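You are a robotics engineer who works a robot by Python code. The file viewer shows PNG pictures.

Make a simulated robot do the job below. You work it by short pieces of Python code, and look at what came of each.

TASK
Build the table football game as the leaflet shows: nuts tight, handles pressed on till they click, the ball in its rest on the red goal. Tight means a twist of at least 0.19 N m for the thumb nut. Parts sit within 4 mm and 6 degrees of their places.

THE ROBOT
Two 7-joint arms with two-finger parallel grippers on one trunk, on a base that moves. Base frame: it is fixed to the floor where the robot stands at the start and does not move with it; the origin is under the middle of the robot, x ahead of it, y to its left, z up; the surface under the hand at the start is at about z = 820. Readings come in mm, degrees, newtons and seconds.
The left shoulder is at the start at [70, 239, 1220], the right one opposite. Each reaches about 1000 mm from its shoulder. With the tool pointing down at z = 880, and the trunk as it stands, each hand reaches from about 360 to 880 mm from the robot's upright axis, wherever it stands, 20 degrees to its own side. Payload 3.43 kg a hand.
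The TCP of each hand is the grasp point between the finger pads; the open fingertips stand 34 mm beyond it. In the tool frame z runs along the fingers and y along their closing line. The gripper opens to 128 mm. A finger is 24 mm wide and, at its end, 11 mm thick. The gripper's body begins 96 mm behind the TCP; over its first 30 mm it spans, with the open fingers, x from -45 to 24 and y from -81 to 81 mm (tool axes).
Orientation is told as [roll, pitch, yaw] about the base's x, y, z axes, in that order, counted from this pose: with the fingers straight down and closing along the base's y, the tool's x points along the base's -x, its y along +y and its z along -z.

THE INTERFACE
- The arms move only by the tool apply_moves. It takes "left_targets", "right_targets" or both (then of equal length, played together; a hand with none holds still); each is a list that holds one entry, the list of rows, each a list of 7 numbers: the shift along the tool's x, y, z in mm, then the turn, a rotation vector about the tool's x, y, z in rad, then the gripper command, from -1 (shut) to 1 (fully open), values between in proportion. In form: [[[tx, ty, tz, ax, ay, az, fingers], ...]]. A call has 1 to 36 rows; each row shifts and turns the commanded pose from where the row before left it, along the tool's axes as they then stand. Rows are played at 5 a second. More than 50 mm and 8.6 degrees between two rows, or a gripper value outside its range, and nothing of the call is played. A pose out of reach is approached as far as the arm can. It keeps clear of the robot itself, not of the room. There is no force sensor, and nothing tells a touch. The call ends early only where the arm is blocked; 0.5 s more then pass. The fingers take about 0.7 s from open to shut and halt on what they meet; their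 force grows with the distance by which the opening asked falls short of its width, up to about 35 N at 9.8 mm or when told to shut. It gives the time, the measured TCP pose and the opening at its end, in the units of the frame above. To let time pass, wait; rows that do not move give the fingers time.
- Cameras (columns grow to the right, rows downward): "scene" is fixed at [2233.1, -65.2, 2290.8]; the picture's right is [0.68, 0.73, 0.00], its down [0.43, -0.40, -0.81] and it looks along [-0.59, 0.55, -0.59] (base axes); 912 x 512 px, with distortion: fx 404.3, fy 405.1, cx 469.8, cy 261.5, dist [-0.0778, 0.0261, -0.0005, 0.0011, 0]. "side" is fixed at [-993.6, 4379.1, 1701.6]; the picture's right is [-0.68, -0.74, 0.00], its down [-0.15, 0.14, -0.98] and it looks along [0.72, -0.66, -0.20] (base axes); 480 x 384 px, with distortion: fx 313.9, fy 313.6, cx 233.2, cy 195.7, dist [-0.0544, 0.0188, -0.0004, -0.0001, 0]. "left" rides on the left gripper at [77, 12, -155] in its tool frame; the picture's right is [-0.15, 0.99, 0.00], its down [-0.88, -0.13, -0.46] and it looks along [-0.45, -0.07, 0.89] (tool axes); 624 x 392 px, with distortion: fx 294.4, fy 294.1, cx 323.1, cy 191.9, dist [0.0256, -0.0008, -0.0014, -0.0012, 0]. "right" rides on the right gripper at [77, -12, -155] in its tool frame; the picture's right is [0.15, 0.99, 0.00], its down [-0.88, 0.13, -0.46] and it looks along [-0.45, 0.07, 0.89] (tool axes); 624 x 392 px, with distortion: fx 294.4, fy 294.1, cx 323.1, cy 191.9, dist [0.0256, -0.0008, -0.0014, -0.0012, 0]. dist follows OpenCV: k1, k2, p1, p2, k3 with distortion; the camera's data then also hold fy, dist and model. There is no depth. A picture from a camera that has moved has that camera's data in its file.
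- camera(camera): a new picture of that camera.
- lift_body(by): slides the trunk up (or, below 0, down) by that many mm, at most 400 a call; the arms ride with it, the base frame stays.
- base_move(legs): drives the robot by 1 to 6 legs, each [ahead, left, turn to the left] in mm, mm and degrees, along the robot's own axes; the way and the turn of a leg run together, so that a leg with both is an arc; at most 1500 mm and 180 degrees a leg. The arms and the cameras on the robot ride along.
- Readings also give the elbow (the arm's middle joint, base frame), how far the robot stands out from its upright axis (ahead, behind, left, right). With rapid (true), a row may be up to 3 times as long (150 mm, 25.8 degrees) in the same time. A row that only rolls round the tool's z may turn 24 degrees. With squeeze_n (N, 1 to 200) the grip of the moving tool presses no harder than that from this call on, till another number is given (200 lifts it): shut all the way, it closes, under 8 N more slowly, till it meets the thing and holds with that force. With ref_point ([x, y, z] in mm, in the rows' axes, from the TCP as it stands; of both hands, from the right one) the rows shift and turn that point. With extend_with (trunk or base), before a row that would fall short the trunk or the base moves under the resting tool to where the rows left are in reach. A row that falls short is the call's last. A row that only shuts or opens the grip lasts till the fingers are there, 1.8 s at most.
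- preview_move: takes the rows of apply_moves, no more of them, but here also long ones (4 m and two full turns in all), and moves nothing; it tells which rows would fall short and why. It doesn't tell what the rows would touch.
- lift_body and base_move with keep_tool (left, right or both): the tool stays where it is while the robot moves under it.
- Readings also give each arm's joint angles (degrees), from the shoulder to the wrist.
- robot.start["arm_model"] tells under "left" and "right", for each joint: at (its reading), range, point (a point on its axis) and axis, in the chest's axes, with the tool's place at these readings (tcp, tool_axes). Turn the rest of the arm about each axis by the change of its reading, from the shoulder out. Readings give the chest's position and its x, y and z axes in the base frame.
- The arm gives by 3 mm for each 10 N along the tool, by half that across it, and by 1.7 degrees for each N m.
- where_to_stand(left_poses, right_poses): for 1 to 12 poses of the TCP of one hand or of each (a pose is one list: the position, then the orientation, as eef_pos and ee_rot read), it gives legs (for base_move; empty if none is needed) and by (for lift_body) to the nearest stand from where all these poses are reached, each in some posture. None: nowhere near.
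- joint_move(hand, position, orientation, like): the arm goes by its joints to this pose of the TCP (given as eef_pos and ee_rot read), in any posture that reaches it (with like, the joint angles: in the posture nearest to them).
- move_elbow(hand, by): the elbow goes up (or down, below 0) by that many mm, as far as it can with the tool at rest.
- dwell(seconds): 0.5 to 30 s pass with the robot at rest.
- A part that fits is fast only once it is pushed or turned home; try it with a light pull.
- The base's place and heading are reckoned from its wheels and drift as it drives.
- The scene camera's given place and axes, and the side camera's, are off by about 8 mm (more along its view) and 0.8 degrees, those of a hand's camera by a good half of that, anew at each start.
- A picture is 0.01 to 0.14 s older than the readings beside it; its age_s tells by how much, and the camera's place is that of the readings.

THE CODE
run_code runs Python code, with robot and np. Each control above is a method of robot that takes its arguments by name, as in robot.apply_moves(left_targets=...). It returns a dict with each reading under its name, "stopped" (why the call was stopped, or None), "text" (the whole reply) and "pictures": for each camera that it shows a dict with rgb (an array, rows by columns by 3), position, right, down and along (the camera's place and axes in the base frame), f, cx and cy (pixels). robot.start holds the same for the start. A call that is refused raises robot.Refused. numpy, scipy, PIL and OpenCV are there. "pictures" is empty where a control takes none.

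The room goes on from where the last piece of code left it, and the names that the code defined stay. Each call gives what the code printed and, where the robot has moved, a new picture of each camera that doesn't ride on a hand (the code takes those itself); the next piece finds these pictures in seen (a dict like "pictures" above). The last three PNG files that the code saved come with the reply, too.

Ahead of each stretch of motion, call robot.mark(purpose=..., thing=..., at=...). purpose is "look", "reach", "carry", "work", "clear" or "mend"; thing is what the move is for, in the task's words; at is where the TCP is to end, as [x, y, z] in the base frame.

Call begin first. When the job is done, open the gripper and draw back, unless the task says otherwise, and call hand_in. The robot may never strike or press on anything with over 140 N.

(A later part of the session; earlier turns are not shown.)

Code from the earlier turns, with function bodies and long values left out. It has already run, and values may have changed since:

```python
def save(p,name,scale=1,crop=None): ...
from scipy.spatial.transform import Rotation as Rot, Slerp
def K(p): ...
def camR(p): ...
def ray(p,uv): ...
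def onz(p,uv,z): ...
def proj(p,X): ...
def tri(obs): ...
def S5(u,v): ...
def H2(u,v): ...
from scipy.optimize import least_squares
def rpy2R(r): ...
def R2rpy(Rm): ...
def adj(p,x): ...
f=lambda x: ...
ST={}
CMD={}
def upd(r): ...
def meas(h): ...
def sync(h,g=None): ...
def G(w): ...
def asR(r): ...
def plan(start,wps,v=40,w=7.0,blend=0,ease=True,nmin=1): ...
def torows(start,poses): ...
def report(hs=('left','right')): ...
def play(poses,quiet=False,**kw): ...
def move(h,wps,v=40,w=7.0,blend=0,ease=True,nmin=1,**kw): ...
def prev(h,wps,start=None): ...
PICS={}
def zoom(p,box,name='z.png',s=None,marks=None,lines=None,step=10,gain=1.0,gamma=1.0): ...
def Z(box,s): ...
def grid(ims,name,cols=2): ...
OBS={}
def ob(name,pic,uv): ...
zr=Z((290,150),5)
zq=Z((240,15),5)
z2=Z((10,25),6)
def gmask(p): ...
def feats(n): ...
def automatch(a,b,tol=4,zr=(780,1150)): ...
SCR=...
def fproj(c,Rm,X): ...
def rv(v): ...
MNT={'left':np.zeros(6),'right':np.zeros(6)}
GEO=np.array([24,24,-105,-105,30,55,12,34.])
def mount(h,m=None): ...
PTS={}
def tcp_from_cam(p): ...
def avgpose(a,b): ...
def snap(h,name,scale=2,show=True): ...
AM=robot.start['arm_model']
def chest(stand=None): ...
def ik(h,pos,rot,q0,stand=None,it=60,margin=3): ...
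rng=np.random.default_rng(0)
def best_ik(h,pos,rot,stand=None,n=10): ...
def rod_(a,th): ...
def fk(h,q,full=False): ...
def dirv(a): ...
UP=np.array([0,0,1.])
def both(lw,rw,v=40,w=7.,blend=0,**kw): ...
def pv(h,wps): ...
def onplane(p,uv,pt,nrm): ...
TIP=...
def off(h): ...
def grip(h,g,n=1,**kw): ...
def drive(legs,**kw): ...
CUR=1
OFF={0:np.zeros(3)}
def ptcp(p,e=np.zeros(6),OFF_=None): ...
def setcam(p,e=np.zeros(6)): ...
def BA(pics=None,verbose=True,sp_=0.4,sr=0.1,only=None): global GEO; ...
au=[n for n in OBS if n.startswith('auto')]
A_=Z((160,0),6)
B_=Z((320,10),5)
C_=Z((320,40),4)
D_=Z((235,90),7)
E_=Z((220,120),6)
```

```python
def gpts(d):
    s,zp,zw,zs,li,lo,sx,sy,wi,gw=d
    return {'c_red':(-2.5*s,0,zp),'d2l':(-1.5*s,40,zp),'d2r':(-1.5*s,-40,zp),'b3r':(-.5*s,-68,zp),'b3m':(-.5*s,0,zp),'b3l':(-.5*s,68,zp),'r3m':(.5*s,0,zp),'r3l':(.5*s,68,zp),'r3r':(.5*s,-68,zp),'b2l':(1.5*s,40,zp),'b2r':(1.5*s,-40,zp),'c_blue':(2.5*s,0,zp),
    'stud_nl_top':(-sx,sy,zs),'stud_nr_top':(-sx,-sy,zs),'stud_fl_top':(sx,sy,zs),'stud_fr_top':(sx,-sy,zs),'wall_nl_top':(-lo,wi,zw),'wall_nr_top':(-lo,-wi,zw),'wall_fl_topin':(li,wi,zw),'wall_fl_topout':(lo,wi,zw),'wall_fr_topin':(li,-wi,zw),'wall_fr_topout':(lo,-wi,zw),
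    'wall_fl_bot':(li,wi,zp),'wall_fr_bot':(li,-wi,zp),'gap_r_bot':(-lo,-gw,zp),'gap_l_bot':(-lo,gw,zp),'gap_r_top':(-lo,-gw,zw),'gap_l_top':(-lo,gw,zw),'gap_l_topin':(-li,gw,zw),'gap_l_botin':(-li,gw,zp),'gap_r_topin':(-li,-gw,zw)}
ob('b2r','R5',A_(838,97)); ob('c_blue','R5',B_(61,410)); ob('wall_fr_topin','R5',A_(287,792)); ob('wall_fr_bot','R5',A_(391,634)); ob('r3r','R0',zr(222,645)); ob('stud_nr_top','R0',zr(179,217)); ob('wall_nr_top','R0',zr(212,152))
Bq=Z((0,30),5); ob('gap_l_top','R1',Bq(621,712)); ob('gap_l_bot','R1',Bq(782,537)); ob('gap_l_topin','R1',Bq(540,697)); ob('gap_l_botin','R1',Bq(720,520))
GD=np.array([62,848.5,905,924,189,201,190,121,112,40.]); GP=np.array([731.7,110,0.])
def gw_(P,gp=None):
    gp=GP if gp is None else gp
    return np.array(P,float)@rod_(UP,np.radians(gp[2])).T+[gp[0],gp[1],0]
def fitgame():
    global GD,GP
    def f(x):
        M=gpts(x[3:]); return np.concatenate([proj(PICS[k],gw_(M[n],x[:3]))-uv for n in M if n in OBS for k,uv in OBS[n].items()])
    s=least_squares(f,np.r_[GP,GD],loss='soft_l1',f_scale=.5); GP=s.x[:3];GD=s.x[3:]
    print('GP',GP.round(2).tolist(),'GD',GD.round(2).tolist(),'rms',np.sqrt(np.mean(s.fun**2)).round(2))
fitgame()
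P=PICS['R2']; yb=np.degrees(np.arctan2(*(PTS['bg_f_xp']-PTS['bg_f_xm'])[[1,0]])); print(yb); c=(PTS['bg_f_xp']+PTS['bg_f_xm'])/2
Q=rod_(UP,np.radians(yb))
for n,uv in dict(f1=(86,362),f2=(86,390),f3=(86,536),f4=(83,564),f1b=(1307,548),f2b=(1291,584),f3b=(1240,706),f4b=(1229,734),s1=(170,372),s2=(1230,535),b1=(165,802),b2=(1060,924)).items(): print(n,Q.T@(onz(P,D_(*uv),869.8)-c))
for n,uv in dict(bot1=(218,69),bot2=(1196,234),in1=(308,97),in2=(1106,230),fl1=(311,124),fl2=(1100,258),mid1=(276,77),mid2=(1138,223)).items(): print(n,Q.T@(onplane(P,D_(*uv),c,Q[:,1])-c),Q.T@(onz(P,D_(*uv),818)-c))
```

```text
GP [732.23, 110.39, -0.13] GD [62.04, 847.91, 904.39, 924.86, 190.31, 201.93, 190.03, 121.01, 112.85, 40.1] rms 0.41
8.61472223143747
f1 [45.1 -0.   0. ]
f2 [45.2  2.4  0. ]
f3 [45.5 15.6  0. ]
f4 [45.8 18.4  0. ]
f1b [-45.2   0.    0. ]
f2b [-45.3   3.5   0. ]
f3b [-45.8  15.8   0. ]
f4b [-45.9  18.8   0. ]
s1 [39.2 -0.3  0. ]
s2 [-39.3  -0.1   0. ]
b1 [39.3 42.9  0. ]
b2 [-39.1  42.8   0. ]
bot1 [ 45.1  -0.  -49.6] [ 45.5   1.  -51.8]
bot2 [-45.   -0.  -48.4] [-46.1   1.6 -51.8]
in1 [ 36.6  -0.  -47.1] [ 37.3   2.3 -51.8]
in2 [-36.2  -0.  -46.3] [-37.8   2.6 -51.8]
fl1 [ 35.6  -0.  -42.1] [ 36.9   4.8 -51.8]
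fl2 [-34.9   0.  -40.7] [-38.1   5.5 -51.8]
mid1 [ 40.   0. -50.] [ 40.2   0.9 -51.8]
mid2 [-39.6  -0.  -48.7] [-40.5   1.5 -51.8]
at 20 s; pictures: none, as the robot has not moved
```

```python
def inhand(p,org,Ro):
    t,Rt=p['T']; return Rt.T@(org-t),Rt.T@Ro
def tool_for(ih,org,Ro):
    Rt=Ro@ih[1].T; return np.array(org,float)-Rt@ih[0],Rt
def Rz(a): return rod_(UP,np.radians(a))
P=PICS['R3']; a=onz(P,D_(101,358),869.8); b=onz(P,D_(1323,548),869.8); a2=onz(P,D_(182,803),869.8); b2=onz(P,D_(1082,923),869.8)
yb=np.degrees(np.arctan2(*((a-b)+(a2-b2))[[1,0]])); print(a,b,yb)
# goal frame: x from mouth to back, origin at the slot's centre on the top
Rg=Rz(yb+90); og=(a+b)/2+Rg[:,0]*9.35
IH=inhand(P,og,Rg); print(IH[0],R2rpy(tool_for(IH,og,Rz(0))[1]))
print('diff R3/R5',np.abs(PICS['R3']['rgb'][140:200,262:380].astype(int)-PICS['R5']['rgb'][140:200,262:380]).mean())
t,Rt=tool_for(IH,gw_((196.1,0,904.4+52+7)),Rz(GP[2])); print(t,R2rpy(Rt))
move('right',[(t+[-12,0,25],Rt),(t,Rt)],v=30,blend=20)
p=snap('right','R6',show=False)
M=gpts(GD); GL=[gw_([M[k] for k in ks]) for ks in(['wall_fr_topin','wall_fl_topin','wall_fl_topout','wall_fr_topout','wall_fr_topin','wall_fr_bot','wall_fl_bot'],)]
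zoom('R6',(130,0,530,230),'a.png',gamma=0.55,marks=[gw_(M[k]) for k in M]+[gw_((GD[4],s*40.1,z)) for s in(1,-1) for z in GD[1:3]],step=20)
```

```text
[424.5  76.2 869.8] [335.2  63.  869.8] 8.625721606722545
[21.7  0.3 -7.5] [  0.1 -14.8   0.3]
diff R3/R5 7.3645951035781545
[951.2 109.7 961.7] [  0.1 -14.8   0.2]
right pos [951.7 110.8 959. ] rot [  0.  -15.1   0.4] w 78.2 | meas-cmd [ 0.5  1.1 -2.7] [-0.1 -0.3  0.2] J [ 83.  10. -80.  61.  68. -84.  49.]
t 21.4 stopped None chest [152.3, 161.6, 1221.4]
a.png box (130, 0, 530, 230) scale 3
at 21 s; pictures: scene, side, a.png
```

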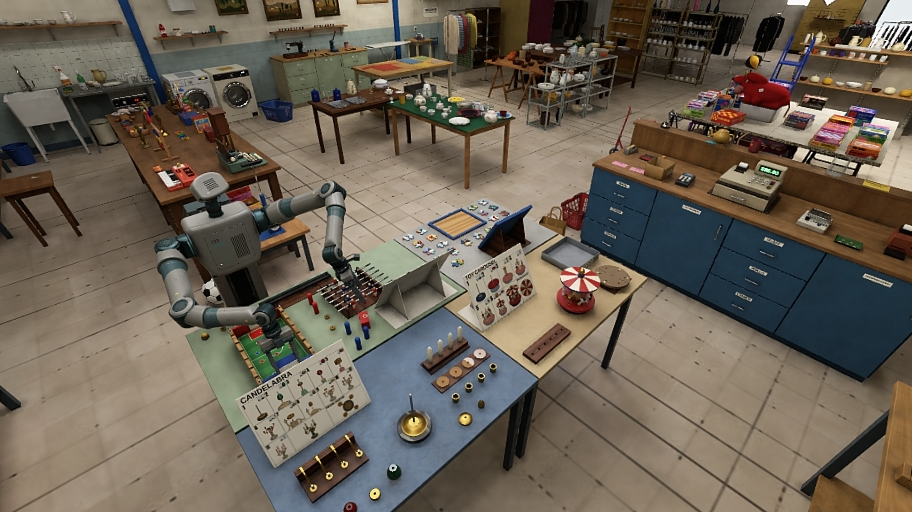

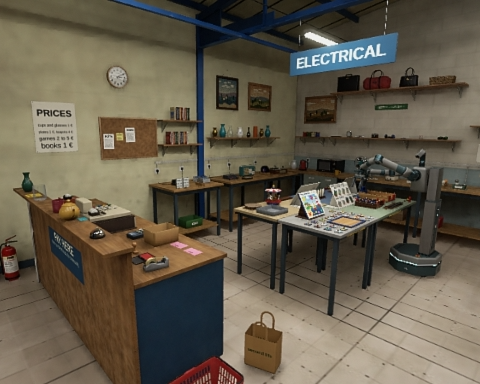

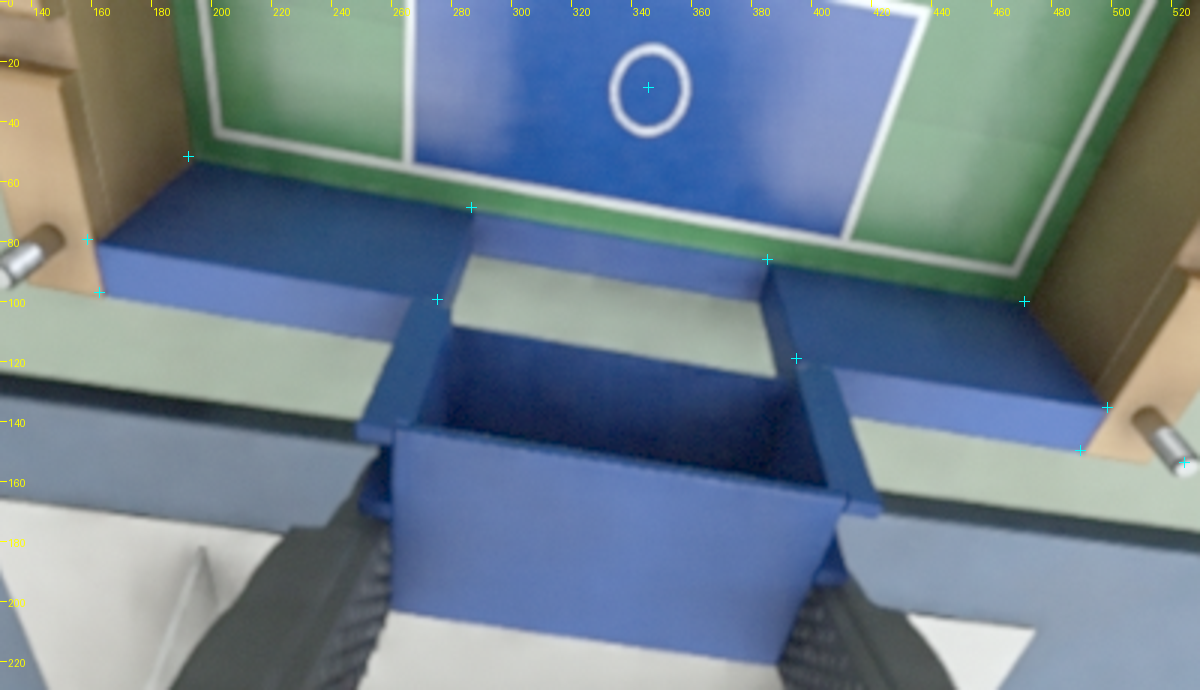

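```python
zoom('R6',(120,10,310,150),'a.png',s=7,gamma=0.55); zoom('R6',(330,10,540,170),'b.png',s=6,gamma=0.55)
```

```text
a.png box (120, 10, 310, 150) scale 7
b.png box (330, 10, 540, 170) scale 6
at 21 s; pictures: a.png, b.png
```

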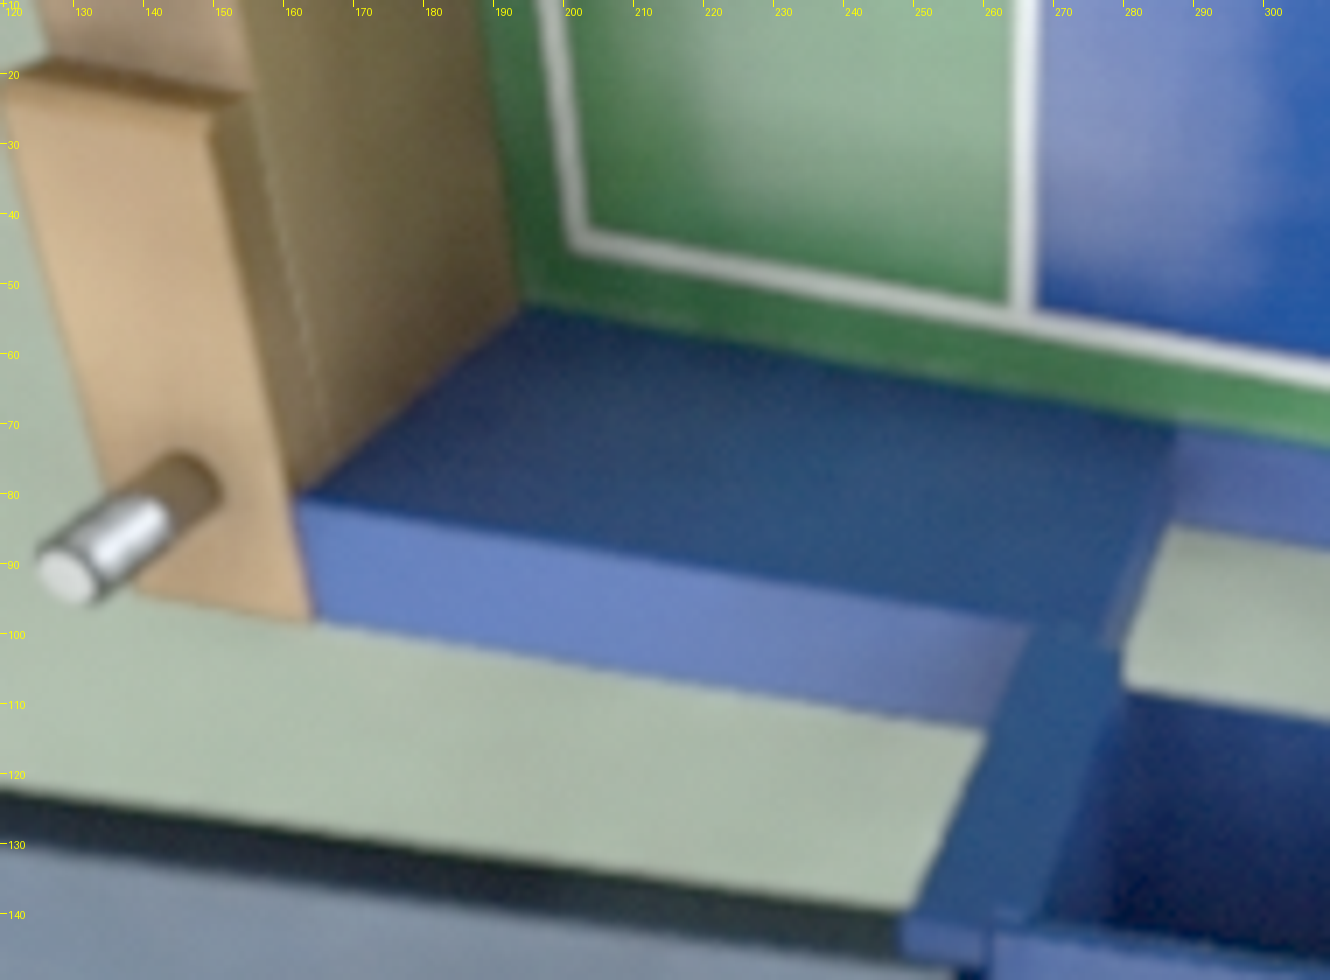

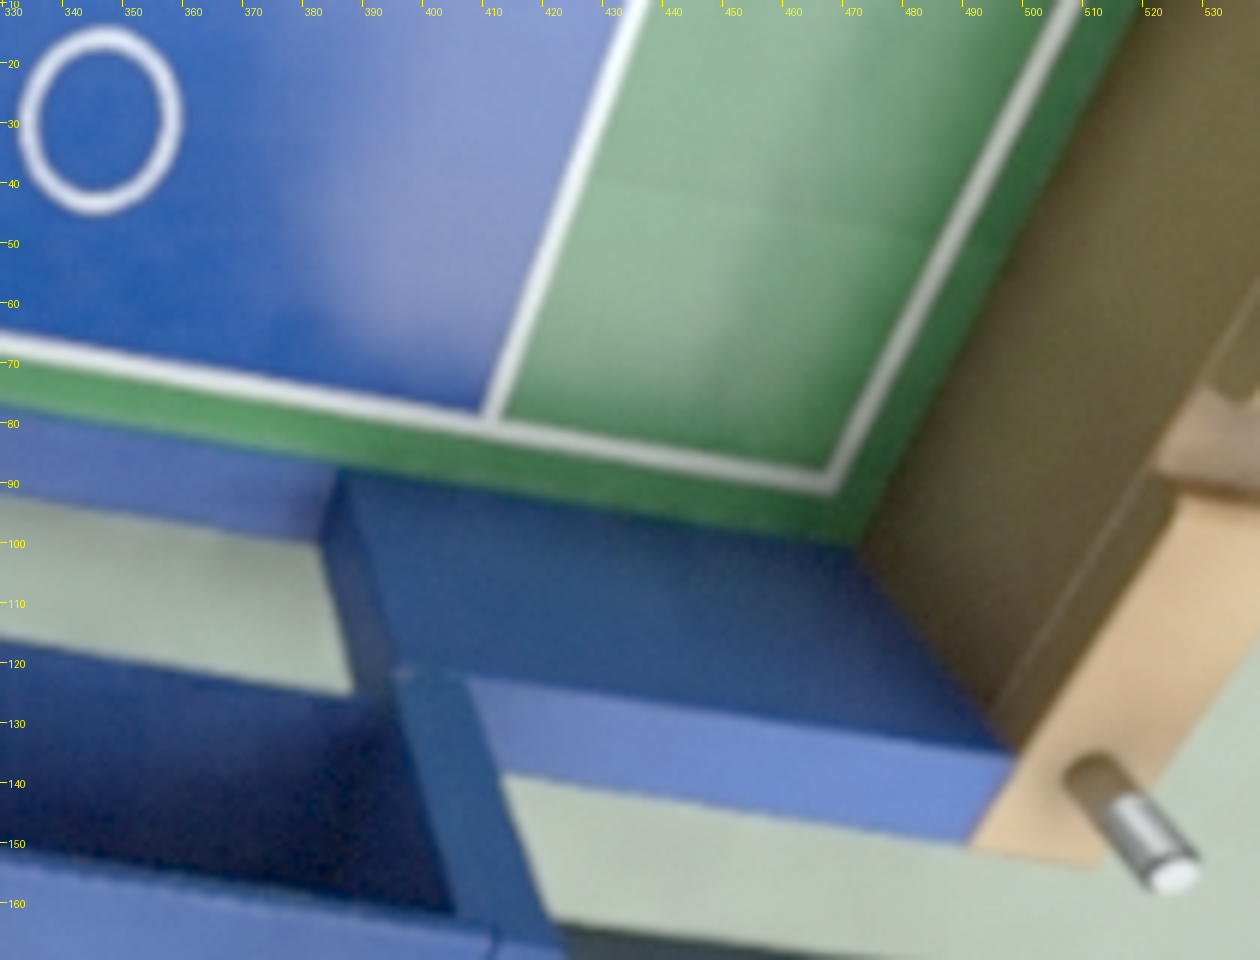

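```python
A_=Z((120,10),7);B_=Z((330,10),6)
for n,a in dict(wall_fr_bot=(522,303),wall_fr_topin=(296,493),wall_fr_topout=(316,621),stud_fr_top=(68,576)).items(): ob(n,'R6',A_(*a))
for n,a in dict(c_blue=(100,122),wall_fl_bot=(859,547),wall_fl_topin=(1018,758),wall_fl_topout=(968,846),stud_fl_top=(1175,874),line_fl=(829,485)).items(): ob(n,'R6',B_(*a))
def localfit(pic,extra={},zs=0.7):
    """offset (dx,dy,dz,dyaw) of the game as seen in this picture"""
    M=gpts(GD); p=PICS[pic]; O=[(M[n],OBS[n][pic]) for n in M if n in OBS and pic in OBS[n]]+list(extra)
    c=np.mean([gw_(m) for m,_ in O],0)
    W=lambda m,x:(gw_(m)-c)@Rz(x[3]).T+c+x[:3]
    f=lambda x:np.r_[np.concatenate([proj(p,W(m,x))-uv for m,uv in O])/.4,x[2]/zs,x[3]/.2]
    s=least_squares(f,np.zeros(4),loss='soft_l1'); print(pic,'game offset',s.x.round(2).tolist(),'res px',(s.fun[:-2]*.4).round(1))
    return (lambda m:W(m,s.x)),GP[2]+s.x[3]
W,yw=localfit('R6',[((GD[4],-40.1,GD[1]),A_(1176,424)),((GD[5],-40.1,GD[1]),A_(1170,524)),((GD[4],40.1,GD[1]),B_(341,470)),((GD[5],40.1,GD[1]),B_(318,543))])
def corr(h,pic,t,Rt):
    """commanded pose that brings the true pose of picture `pic` (taken at the present command) to t,Rt"""
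    t0,R0_=PICS[pic]['T']; return CMD[h][0]+(t-t0),Rt@R0_.T@CMD[h][1]
t,Rt=tool_for(IH,W((196.1,0,904.4+52+4)),Rz(yw)); print(t-PICS['R6']['T'][0],np.degrees(Rot.from_matrix(Rt@PICS['R6']['T'][1].T).as_rotvec()))
tc,Rc_=corr('right','R6',t,Rt)
move('right',[(tc-UP*1,Rc_,None,3),(tc-UP*16,Rc_,None,5)])
p=snap('right','R7',show=False); zoom('R7',(130,0,530,230),'a.png',gamma=0.55,step=20)
```

```text
R6 game offset [0.57, 0.96, -0.06, 0.05] res px [ 0.5 -0.1  0.1 -0.6  0.3 -0.6  0.5  0.5 -0.3 -0.  -1.1  0.8 -0.   0.1 -0.8  0.2 -0.3  0.2  0.5 -0.2  0.3 -0.1 -0.1 -1.1 -0.4  0.3]
[ 0.2 -0.  -1.1] [0.1 0.2 0. ]
right pos [951.3 109.9 945.7] rot [  0.3 -14.7   0.2] w 78.2 | meas-cmd [-0.1  0.3  1.1] [ 0.1 -0.1  0.1] J [ 81.  10. -79.  60.  67. -83.  49.]
t 22.8 stopped None chest [152.3, 161.8, 1221.4]
a.png box (130, 0, 530, 230) scale 3
at 23 s; pictures: scene, side, a.png
```

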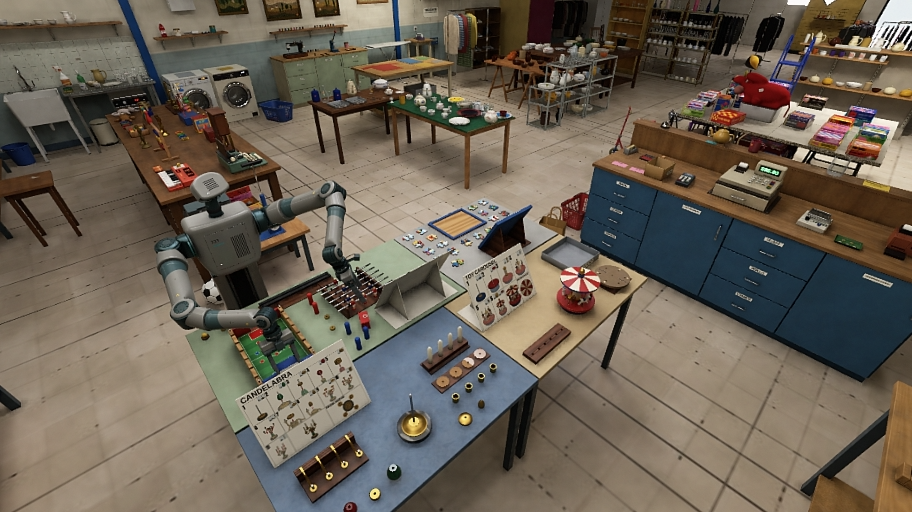

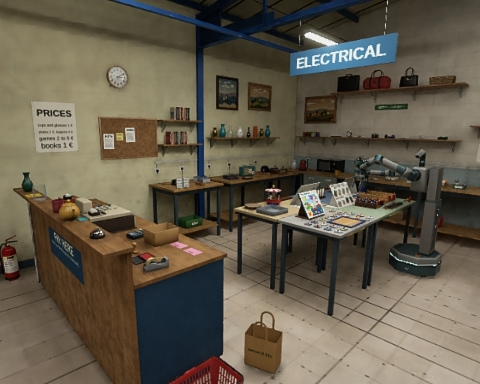

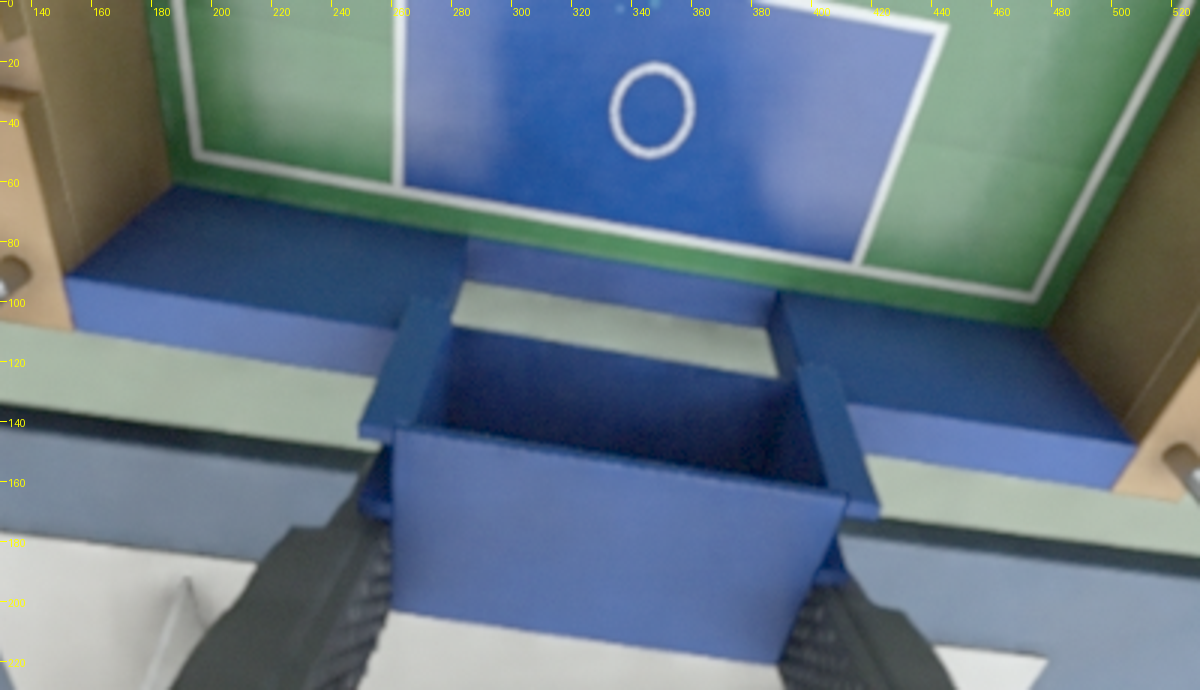

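```python
t=CMD['right'][0].copy(); t[2]=894.5
move('right',[(t,None)],v=9)
p=snap('right','R8',show=False); zoom('R8',(130,20,530,250),'a.png',gamma=0.55,step=20)
```

```text
right pos [951.6 109.5 897.2] rot [  0.1 -14.6   0.4] w 78.2 | meas-cmd [ 0.2 -0.1  2.7] [-0.1 -0.   0.2] J [ 78.  10. -81.  58.  66. -79.  48.]
t 24.6 stopped None chest [152.2, 161.3, 1222.7]
a.png box (130, 20, 530, 250) scale 3
at 25 s; pictures: scene, side, a.png
```

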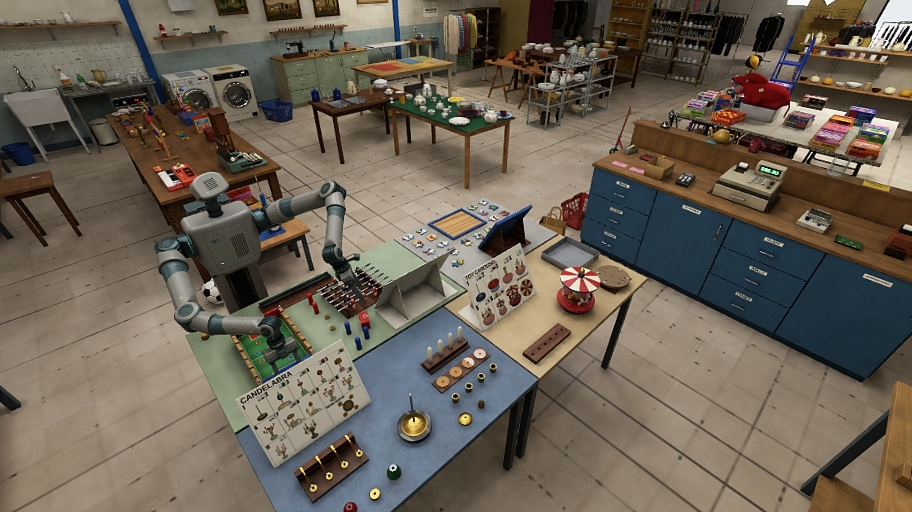

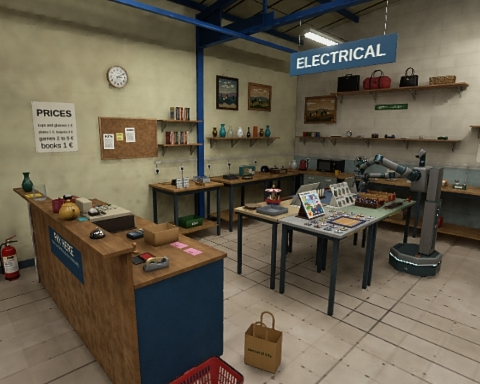

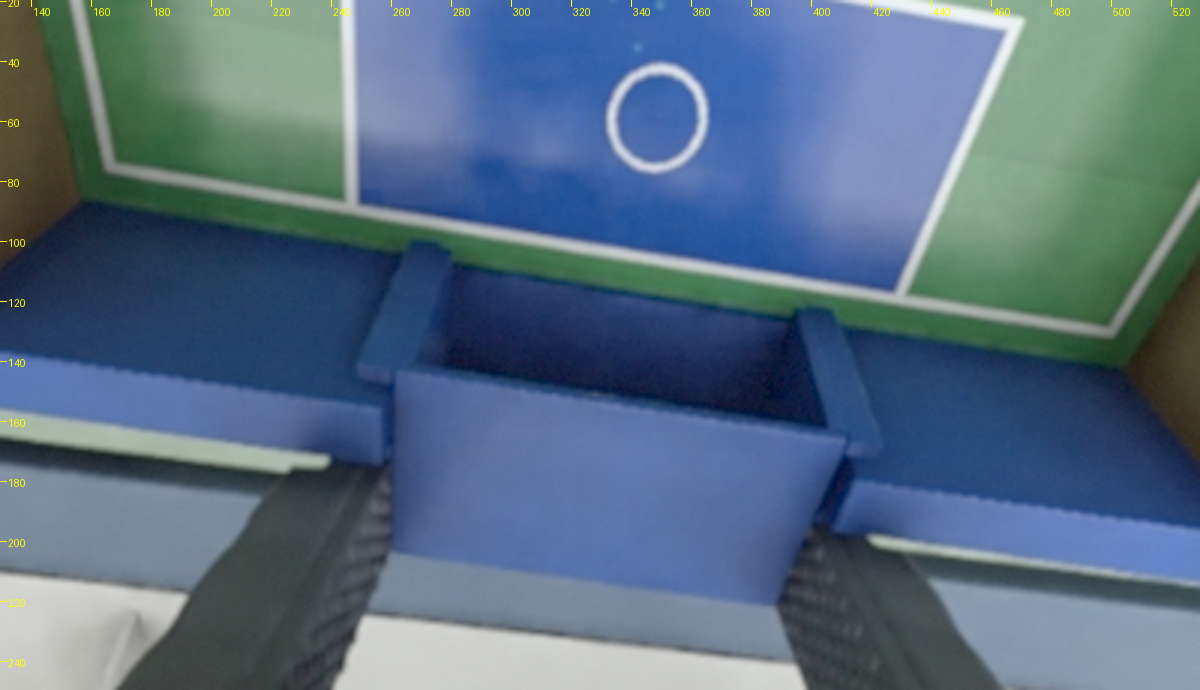

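```python
P=PICS['L4']; E_=Z((220,120),6)
c=[onz(P,E_(*uv),869.7) for uv in[(481,237),(889,172),(486,461),(951,393)]]; print(np.array(c))
d=(c[1]-c[0])+(c[3]-c[2]); rg_ang=np.degrees(np.arctan2(d[1],d[0])); print(rg_ang,np.linalg.norm(c[1]-c[0]),onz(P,E_(696,283),873.7))
rg_back=(c[0]+c[1])/2
print('bh2',onz(PICS['L2'],z2(470,797),887.7),'bh3',onz(PICS['L2'],z2(318,885),887.7),onz(PICS['R5'],H2(1171,424),887.7))
print('ball',[onz(PICS['R0'],zq(139,270),z) for z in(835,845)],onz(PICS['R0'],zq(147,267),828))
def follow(h,poses,q=None,stand=None):
    q=np.array(ST[h+'_joint angles']) if q is None else q; worst=0
    for p,Rm,_ in poses:
        q,e,el=ik(h,p,Rm,q,stand,30); worst=max(worst,e)
    return q,worst,el
for rot in([0,0,0],[0,25,0],[0,35,0],[0,25,-45],[0,30,-70],[0,25,30]):
    for dz in(0,120):
        Rt=rpy2R(rot); t=np.array([403,-114,842])-Rt[:,2]*24
        q,e,el=follow('right',plan(CMD['right'],[([900,90,1020],None),(t+UP*100,Rt),(t,Rt)]),stand=(147,160,0,dz)); print(rot,dz,q.round(0),round(e,1),el)
```

```text
[[814.9 562.3 869.7]
 [888.8 535.5 869.7]
 [794.4 524.  869.7]
 [879.6 492.6 869.7]]
-20.091338797876944 78.58128985582346 [846.9 534.8 873.7]
bh2 [933.3 485.1 887.7] bh3 [967.1 421.6 887.7] [965.4 424.3 887.7]
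ball [array([ 402.4, -115. ,  835. ]), array([ 401.4, -113.3,  845. ])] [ 401.9 -113.9  828. ]
[0, 0, 0] 0 [ 41.  63. -65. 141.  72. -97.  80.] 100.0 [ 372.  -449.9 1063.3]
[0, 0, 0] 120 [ 32.  62. -82. 141.  41. -86.  81.] 73.2 [ 344.4 -442.8 1146.4]
[0, 25, 0] 0 [ 56.  61. -80. 141.  89. -95.  80.] 19.7 [ 418.1 -438.3 1091.1]
[0, 25, 0] 120 [ 48.  57. -90. 129.  74. -85.  73.] 0.3 [ 411.  -423.6 1167.7]
[0, 35, 0] 0 [ 56.  58. -80. 133.  97. -97.  75.] 0.3 [ 430.  -428.2 1082.6]
[0, 35, 0] 120 [ 48.  54. -89. 121.  85. -89.  67.] 0.3 [ 424.7 -410.1 1157.4]
[0, 25, -45] 0 [ 46.  75. -72. 141.  89. -75. 106.] 29.5 [ 325.4 -486.6 1129. ]
[0, 25, -45] 120 [ 38.  69. -81. 131.  75. -65. 102.] 0.1 [ 332.5 -470.2 1199.4]
[0, 30, -70] 0 [ 37.  85. -70. 141.  89. -57. 118.] 35.8 [ 270.2 -504.2 1169.5]
[0, 30, -70] 120 [ 29.  76. -78. 130.  76. -48. 116.] 0.1 [ 289.4 -488.9 1226.8]
[0, 25, 30] 0 [  59.   51.  -86.  141.   86. -105.   63.] 30.2 [ 471.9 -394.8 1073.6]
[0, 25, 30] 120 [ 53.  50. -98. 131.  69. -94.  56.] 0.3 [ 458.  -385.6 1155.7]
at 25 s; pictures: none, as the robot has not moved
```

```python
t=CMD['right'][0].copy(); Rt=CMD['right'][1]
robot.mark(purpose='clear',thing='blue goal',at=(t-Rt[:,2]*100).tolist())
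move('right',[(t+UP*2,None,G(102),1.0),(t-Rt[:,2]*100,None,None)],v=40)
p=snap('right','R9',show=False); zoom('R9',(130,0,530,200),'a.png',gamma=0.55,step=20)
rg_yaw=rg_ang-90; Rr=rpy2R([0,20,rg_yaw]); rg_tcp=rg_back+dirv(rg_yaw)*9.5; print(rg_tcp)
Rball=rpy2R([0,35,0]); ball=np.array([401.8,-114,842]); preb=ball-Rball[:,2]*(24+85)
robot.mark(purpose='reach',thing='red goal',at=rg_tcp.tolist())
pv('right',[([650,-20,1060],[0,10,0]),(preb,Rball),(ball-Rball[:,2]*24,Rball)])
both([(rg_tcp-Rr[:,2]*70,Rr,G(98))],[([680,-20,1050],[0,10,0],G(70)),(preb,Rball,G(56))],blend=80)
p=snap('left','L5'); p=snap('right','R10')
```

```text
right pos [926.2 107.5 990.2] rot [  0.1 -14.6   0.4] w 101.8 | meas-cmd [ 0.  -1.8 -1.1] [-0.1 -0.   0.2] J [ 84.  13. -79.  68.  69. -88.  53.]
t 26.4 stopped None chest [151.9, 162.8, 1222.2]
a.png box (130, 0, 530, 200) scale 3
[848.6 539.9 869.7]
right every row is in reach
left pos [838.4 522.8 965.1] rot [   0.3   20.  -110.2] w 101.0 | meas-cmd [-2.   5.3 29.6] [-0.1 -0.3 -0.2] J [-66. 146.  42.  90.  93. -67. -60.]
right pos [ 594.4  -56.9 1001.4] rot [ 0.2 19.6  0. ] w 64.5 | meas-cmd [130.1  57.1  70.1] [  0.2 -15.4  -0.1] J [  84.   46.  -81.  119.  107. -101.   75.]
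t 29.9 stopped None chest [151.5, 160.5, 1221.7]
at 30 s; pictures: scene, side, a.png, L5.png, R10.png
```

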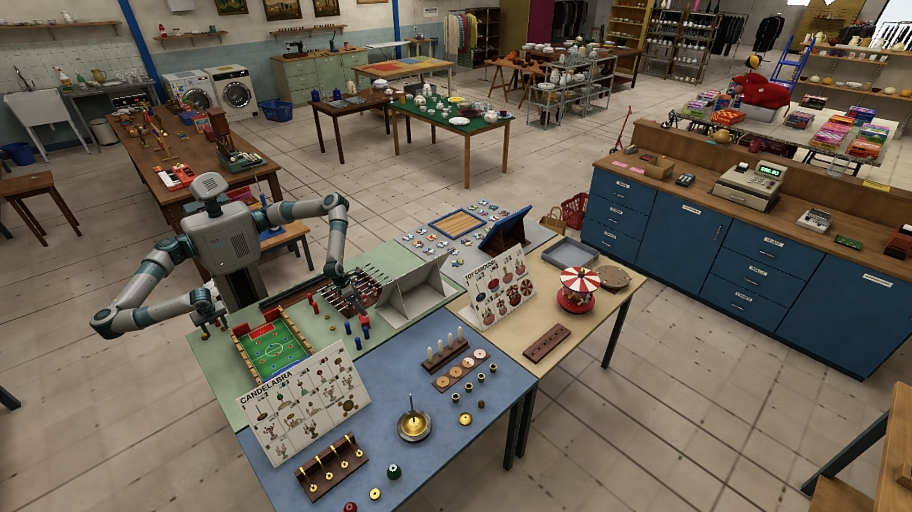

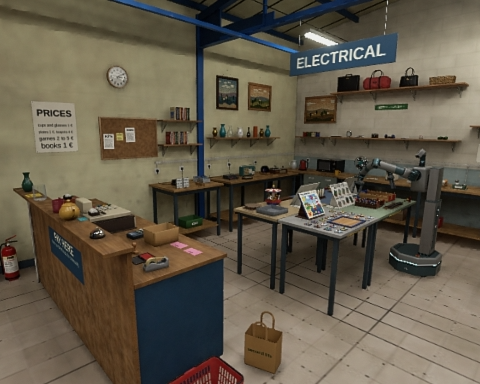

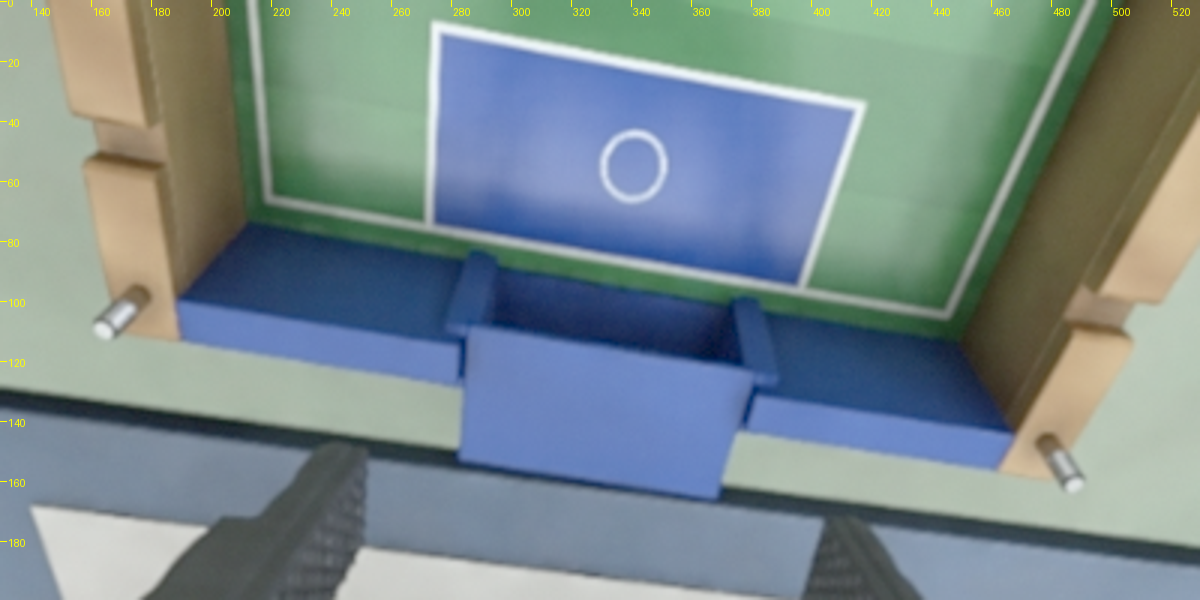

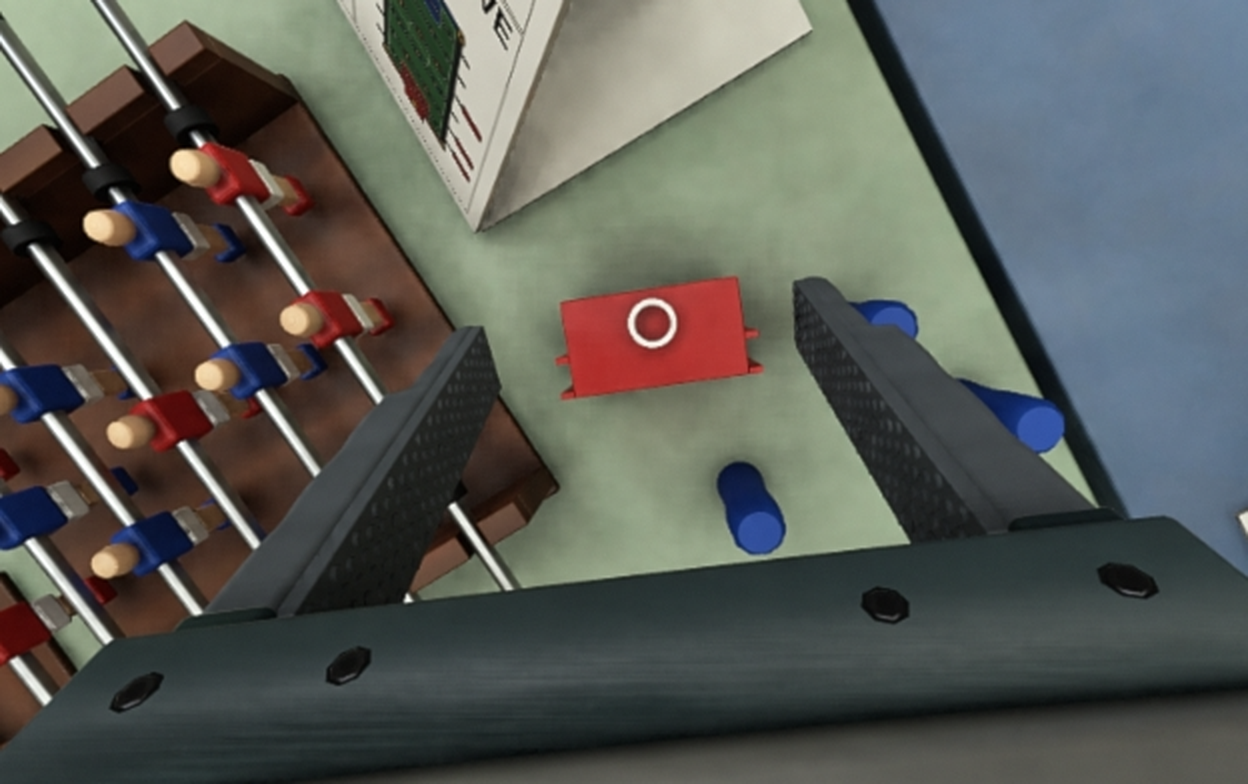

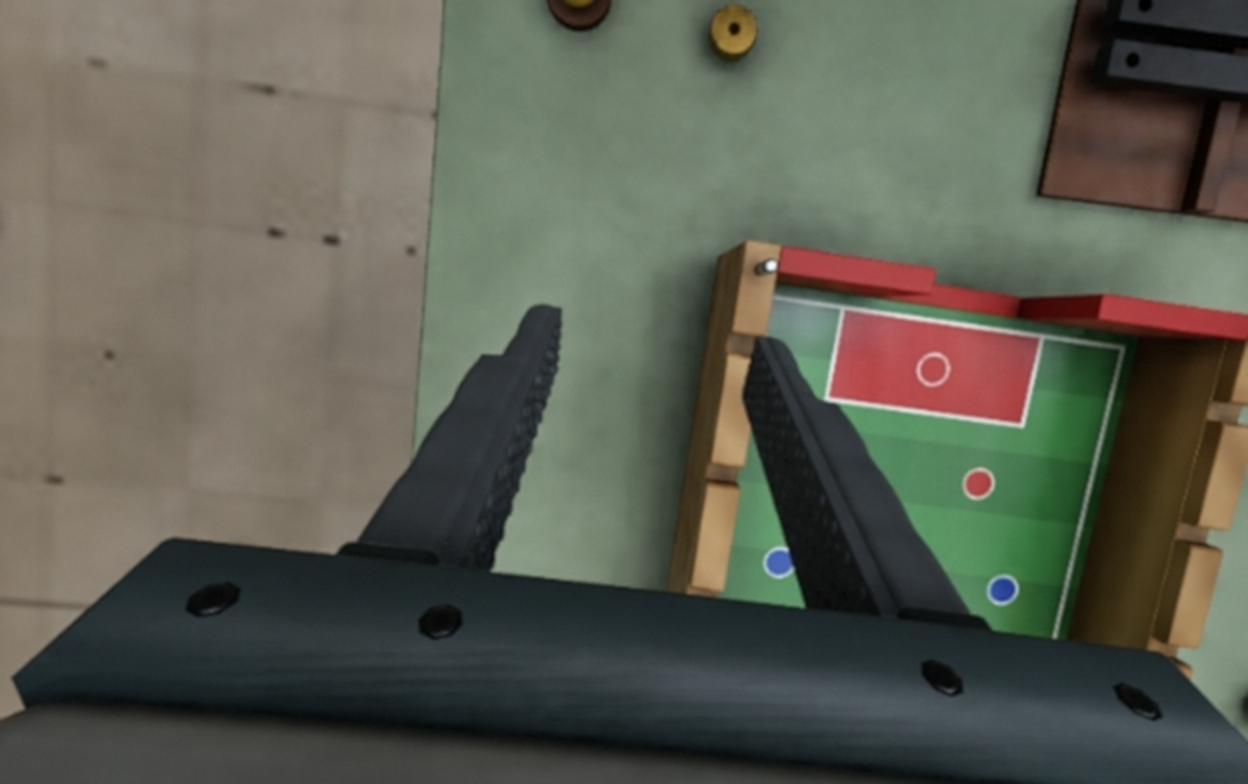

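```python
LOG=[]
def play(poses,quiet=False,**kw):
    n=max(len(v) for v in poses.values())
    for h in poses: poses[h]=poses[h]+[poses[h][-1]]*(n-len(poses[h]))
    for i in range(0,n,36):
        a={h+'_targets':[torows(CMD[h],poses[h][i:i+36])] for h in poses}
        r=upd(robot.apply_moves(**a,**kw)); LOG.append(r['text'])
        for h in poses: CMD[h]=list(poses[h][i:i+36][-1])
        bad=[h for h in poses if np.linalg.norm(off(h))>12 or np.degrees(Rot.from_matrix(meas(h)[1].T@CMD[h][1]).magnitude())>5]
        if r['stopped'] or bad or 'short' in r['text']:
            print('!!',[l for l in r['text'].split('\n') if not l.startswith(('left_','right_','chest','trunk','robot x','stands','time_s'))]); report(poses.keys())
            for h in poses: sync(h,ST[h+'_grip_width']/64-1 if CMD[h][2]>-1 else -1)
            raise RuntimeError('move ended early')
    if not quiet: report(poses.keys())
    return r
sync('left',G(101)); sync('right',G(64.5))
print(ST['left_elbow'],ST['right_elbow'])
pv('left',[(rg_tcp-Rr[:,2]*70,Rr),(rg_tcp,Rr)])
def swivels(h,pos,rot,stand=None,n=60):
    rg=np.array(AM[h]['range']); out=[]
    for k in range(n):
        q,e,el=ik(h,pos,rot,rg[:,0]+rng.random(7)*(rg[:,1]-rg[:,0]),stand,50)
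        if e<1 and el[2]>1020 and all(np.abs(q-o[1]).max()>15 for o in out): out.append((np.min(np.minimum(q-rg[:,0],rg[:,1]-q)),q,el))
    out.sort(key=lambda o:-o[0])
    for o in out[:8]: print('  m%d'%o[0],o[1].round(0),o[2].round(0))
    return out
print('pick'); a=swivels('left',rg_tcp,Rr)
print('place'); b=swivels('left',[512,110,900],[0,20,0])
```

```text
[562.5, 617.8, 1353.1] [533.9, -364.7, 1191.6]
left left hand would fall short: row 1, 2 (row 1: joint 1, 2 at its end (1 is at the shoulder); short by 27.0 mm and 0.0 degrees; another posture of the arm reaches the last pose; with extend_with the robot looks for a place from which the rows are in reach)
pick
  m33 [  86.   41. -104.   83. -110.   81.  116.] [ 560.  656. 1189.]
  m29 [ 82.  42. -97.  83.  67. -85. -65.] [ 555.  658. 1169.]
  m27 [  95.   38. -120.   83. -102.   73.  119.] [ 571.  641. 1235.]
  m21 [  71.   41.  -78.   83. -123.   94.  110.] [ 544.  656. 1117.]
  m12 [  60.   38.  -60.   83.   46. -102.  -77.] [ 534.  640. 1062.]
  m11 [  59.   38.  -58.   83. -135.  103.  102.] [ 533.  638. 1057.]
  m6 [ 105.   31. -140.   83.  -90.   59.  120.] [ 588.  604. 1293.]
  m3 [103. -20. 136.  83.  56.  33.  29.] [ 624.  275. 1291.]
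place
  m31 [ 80.  11. -95. 113.  97. -83. 101.] [ 637.  445. 1143.]
  m29 [ 78.  11. -93. 113. -83.  85. -78.] [ 635.  446. 1132.]
  m20 [ 108.   -0. -127.  113.  121.  -47.   88.] [ 631.  368. 1337.]
  m19 [ 109.   -1. -128.  113.  -57.   46.  -94.] [ 628.  362. 1345.]
  m14 [ 65.  10. -79. 113. -90. 101. -78.] [ 608.  440. 1049.]
  m13 [  64.   10.  -78.  113.   89. -102.  102.] [ 606.  439. 1044.]
  m3 [ 122.  -14. -143.  113.  -24.   31. -122.] [ 578.  272. 1419.]
  m3 [ 123.  -15. -144.  113.  158.  -30.   56.] [ 575.  266. 1421.]
at 30 s; pictures: scene, side
```

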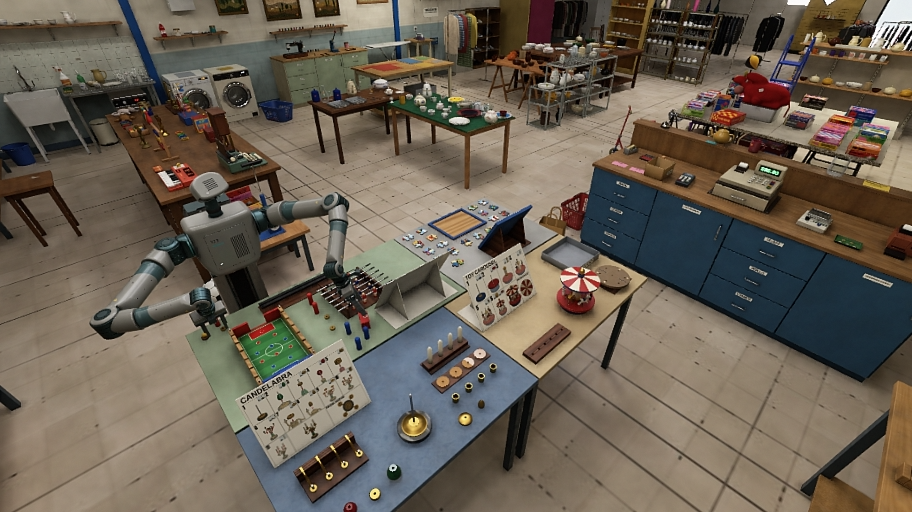

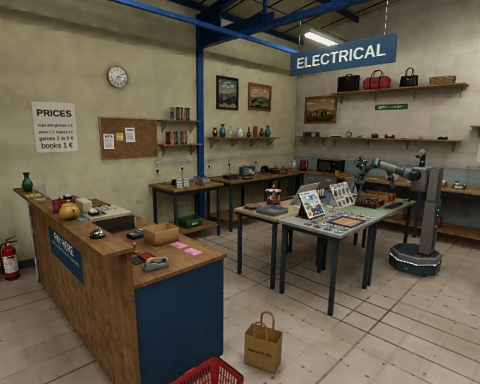

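```python
c_,Rc_=chest()
def wfk(h,q):
    p,T,ax,pt=fk(h,q,True); return Rc_@p+c_,Rc_@T,pt@Rc_.T+c_
def wander(h,qa,qb):
    P=np.array([wfk(h,qa+(qb-qa)*s)[0] for s in np.linspace(0,1,25)]); a,b=P[0],P[-1]
    d=b-a; s=np.clip((P-a)@d/max(d@d,1e-6),0,1); dev=np.linalg.norm(P-a-s[:,None]*d,axis=1).max()
    return dev,P[:,2].min(),P
res=[]
for A_pos in([700,560,1130],[620,620,1130],[560,680,1130],[560,760,1130],[650,500,1130]):
  for Arot in([0,20,-110],[0,0,-110]):
    qa,e,el=follow('left',plan(CMD['left'],[(A_pos,Arot)]))
    if e>1: print(A_pos,'x'); continue
    for B_pos in(A_pos,[790,500,1130]):
      for q0 in([82,42,-97,83,67,-85,-65],[100,42,-125,83,80,-70,-65]):
        qb,e,elb=ik('left',B_pos,Arot,q0)
        if e<1:
            dev,zm,P=wander('left',qa,qb); res.append((dev,zm,A_pos,Arot,B_pos,qa.round(0),qb.round(0)))
res.sort(key=lambda r:r[0])
for r in res[:12]: print(round(r[0]),round(r[1]),*r[2:])
```

```text
[700, 560, 1130] x
[700, 560, 1130] x
[620, 620, 1130] x
[620, 620, 1130] x
[560, 680, 1130] x
[560, 680, 1130] x
[560, 760, 1130] x
[560, 760, 1130] x
[650, 500, 1130] x
[650, 500, 1130] x
at 30 s; pictures: none, as the robot has not moved
```

```python
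res=[]
for A_pos in([760,540,1130],[700,560,1130],[620,620,1130],[560,680,1130],[560,760,1130],[650,500,1130]):
  for Arot in([0,20,-110],):
   for qs in([-60,140,42,90,93,-67,-60],[-40,115,10,90,80,-90,-60]):
    qa,e,el=ik('left',A_pos,Arot,qs)
    if e>1: print(A_pos,'x'); continue
    for B_pos in(A_pos,[790,500,1130]):
      for q0 in([82,42,-97,83,67,-85,-65],[100,42,-125,83,80,-70,-65]):
        qb,e,elb=ik('left',B_pos,Arot,q0)
        if e<1:
            dev,zm,P=wander('left',qa,qb); res.append((dev,zm,A_pos,Arot,B_pos,qa.round(0),qb.round(0)))
res.sort(key=lambda r:r[0])
for r in res[:14]: print(round(r[0]),round(r[1]),*r[2:])
for r in res:
    if r[2][0]==760: print(round(r[0]),round(r[1]),*r[2:])
```

```text
2 1129 [560, 760, 1130] [0, 20, -110] [560, 760, 1130] [  11.   91.   11.  120.   81. -111.  -85.] [ 109.   90.  -86.  120.   81. -112.  -85.]
3 1128 [560, 760, 1130] [0, 20, -110] [560, 760, 1130] [  11.   91.   11.  120.   81. -111.  -85.] [ 142.   90. -120.  120.   81. -112.  -85.]
26 1114 [560, 760, 1130] [0, 20, -110] [560, 760, 1130] [  18.  100.   -4.  120.   85. -100.  -84.] [ 109.   90.  -86.  120.   81. -112.  -85.]
34 1106 [560, 760, 1130] [0, 20, -110] [560, 760, 1130] [  18.  100.   -4.  120.   85. -100.  -84.] [ 142.   90. -120.  120.   81. -112.  -85.]
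50 1096 [560, 680, 1130] [0, 20, -110] [560, 680, 1130] [ -15.  101.   31.  129.   90. -103.  -69.] [ 131.   83. -111.  129.   88. -111.  -69.]
50 1091 [560, 680, 1130] [0, 20, -110] [560, 680, 1130] [ -15.  101.   31.  129.   90. -103.  -69.] [ 142.   83. -122.  129.   88. -109.  -69.]
62 1088 [560, 680, 1130] [0, 20, -110] [560, 680, 1130] [ -6. 106.  17. 129.  91. -96. -69.] [ 131.   83. -111.  129.   88. -111.  -69.]
63 1082 [560, 680, 1130] [0, 20, -110] [560, 680, 1130] [ -6. 106.  17. 129.  91. -96. -69.] [ 142.   83. -122.  129.   88. -109.  -69.]
98 1032 [560, 760, 1130] [0, 20, -110] [790, 500, 1130] [  11.   91.   11.  120.   81. -111.  -85.] [ 103.   44.  -89.   97.   83. -109.  -61.]
105 1026 [560, 760, 1130] [0, 20, -110] [790, 500, 1130] [  18.  100.   -4.  120.   85. -100.  -84.] [ 103.   44.  -89.   97.   83. -109.  -61.]
114 1018 [560, 760, 1130] [0, 20, -110] [790, 500, 1130] [  11.   91.   11.  120.   81. -111.  -85.] [ 122.   41. -118.   97.   95.  -91.  -60.]
118 1013 [560, 680, 1130] [0, 20, -110] [790, 500, 1130] [ -6. 106.  17. 129.  91. -96. -69.] [ 103.   44.  -89.   97.   83. -109.  -61.]
120 1011 [560, 680, 1130] [0, 20, -110] [790, 500, 1130] [ -15.  101.   31.  129.   90. -103.  -69.] [ 103.   44.  -89.   97.   83. -109.  -61.]
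124 1008 [560, 760, 1130] [0, 20, -110] [790, 500, 1130] [  18.  100.   -4.  120.   85. -100.  -84.] [ 122.   41. -118.   97.   95.  -91.  -60.]
340 961 [760, 540, 1130] [0, 20, -110] [790, 500, 1130] [-46. 139.  43. 102. 101. -80. -63.] [ 122.   41. -118.   97.   95.  -91.  -60.]
340 960 [760, 540, 1130] [0, 20, -110] [790, 500, 1130] [-45. 139.  42. 102. 102. -80. -63.] [ 122.   41. -118.   97.   95.  -91.  -60.]
342 977 [760, 540, 1130] [0, 20, -110] [760, 540, 1130] [-46. 139.  43. 102. 101. -80. -63.] [ 124.   47. -120.  102.   94.  -92.  -61.]
343 977 [760, 540, 1130] [0, 20, -110] [760, 540, 1130] [-45. 139.  42. 102. 102. -80. -63.] [ 124.   47. -120.  102.   94.  -92.  -61.]
349 1006 [760, 540, 1130] [0, 20, -110] [760, 540, 1130] [-46. 139.  43. 102. 101. -80. -63.] [ 103.   51.  -89.  102.   83. -109.  -62.]
349 1006 [760, 540, 1130] [0, 20, -110] [760, 540, 1130] [-45. 139.  42. 102. 102. -80. -63.] [ 103.   51.  -89.  102.   83. -109.  -62.]
349 986 [760, 540, 1130] [0, 20, -110] [790, 500, 1130] [-46. 139.  43. 102. 101. -80. -63.] [ 103.   44.  -89.   97.   83. -109.  -61.]
350 986 [760, 540, 1130] [0, 20, -110] [790, 500, 1130] [-45. 139.  42. 102. 102. -80. -63.] [ 103.   44.  -89.   97.   83. -109.  -61.]
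at 30 s; pictures: none, as the robot has not moved
```

```python
pv('left',[([790,540,1060],None),([570,730,1140],None)])
robot.mark(purpose='reach',thing='red goal',at=rg_tcp.tolist())
move('left',[([780,545,1080],None),([570,730,1140],None)],blend=60)
qa=np.array(ST['left_joint angles']); B=[600,700,1140]
qb,e,el=ik('left',B,Rr,[110,80,-88,120,81,-110,-80]); dev,zm,P=wander('left',qa,qb); print(qb,e,dev,zm,el)
```

```text
left every row is in reach
left pos [ 570.2  731.1 1138.1] rot [   0.6   20.  -110.3] w 101.0 | meas-cmd [ 0.2  1.1 -1.9] [-0.1 -0.3 -0.2] J [ -13.   96.   32.  122.   85. -107.  -79.]
t 32.8 stopped None chest [149.6, 162.8, 1225.0]
[ 118.8   80.3  -99.   120.6   84.5 -110.6  -74.3] 0.011069071273393542 38.53525426019888 1099.5518062650478 [ 309.2  816.8 1271.8]
at 33 s; pictures: scene, side
```

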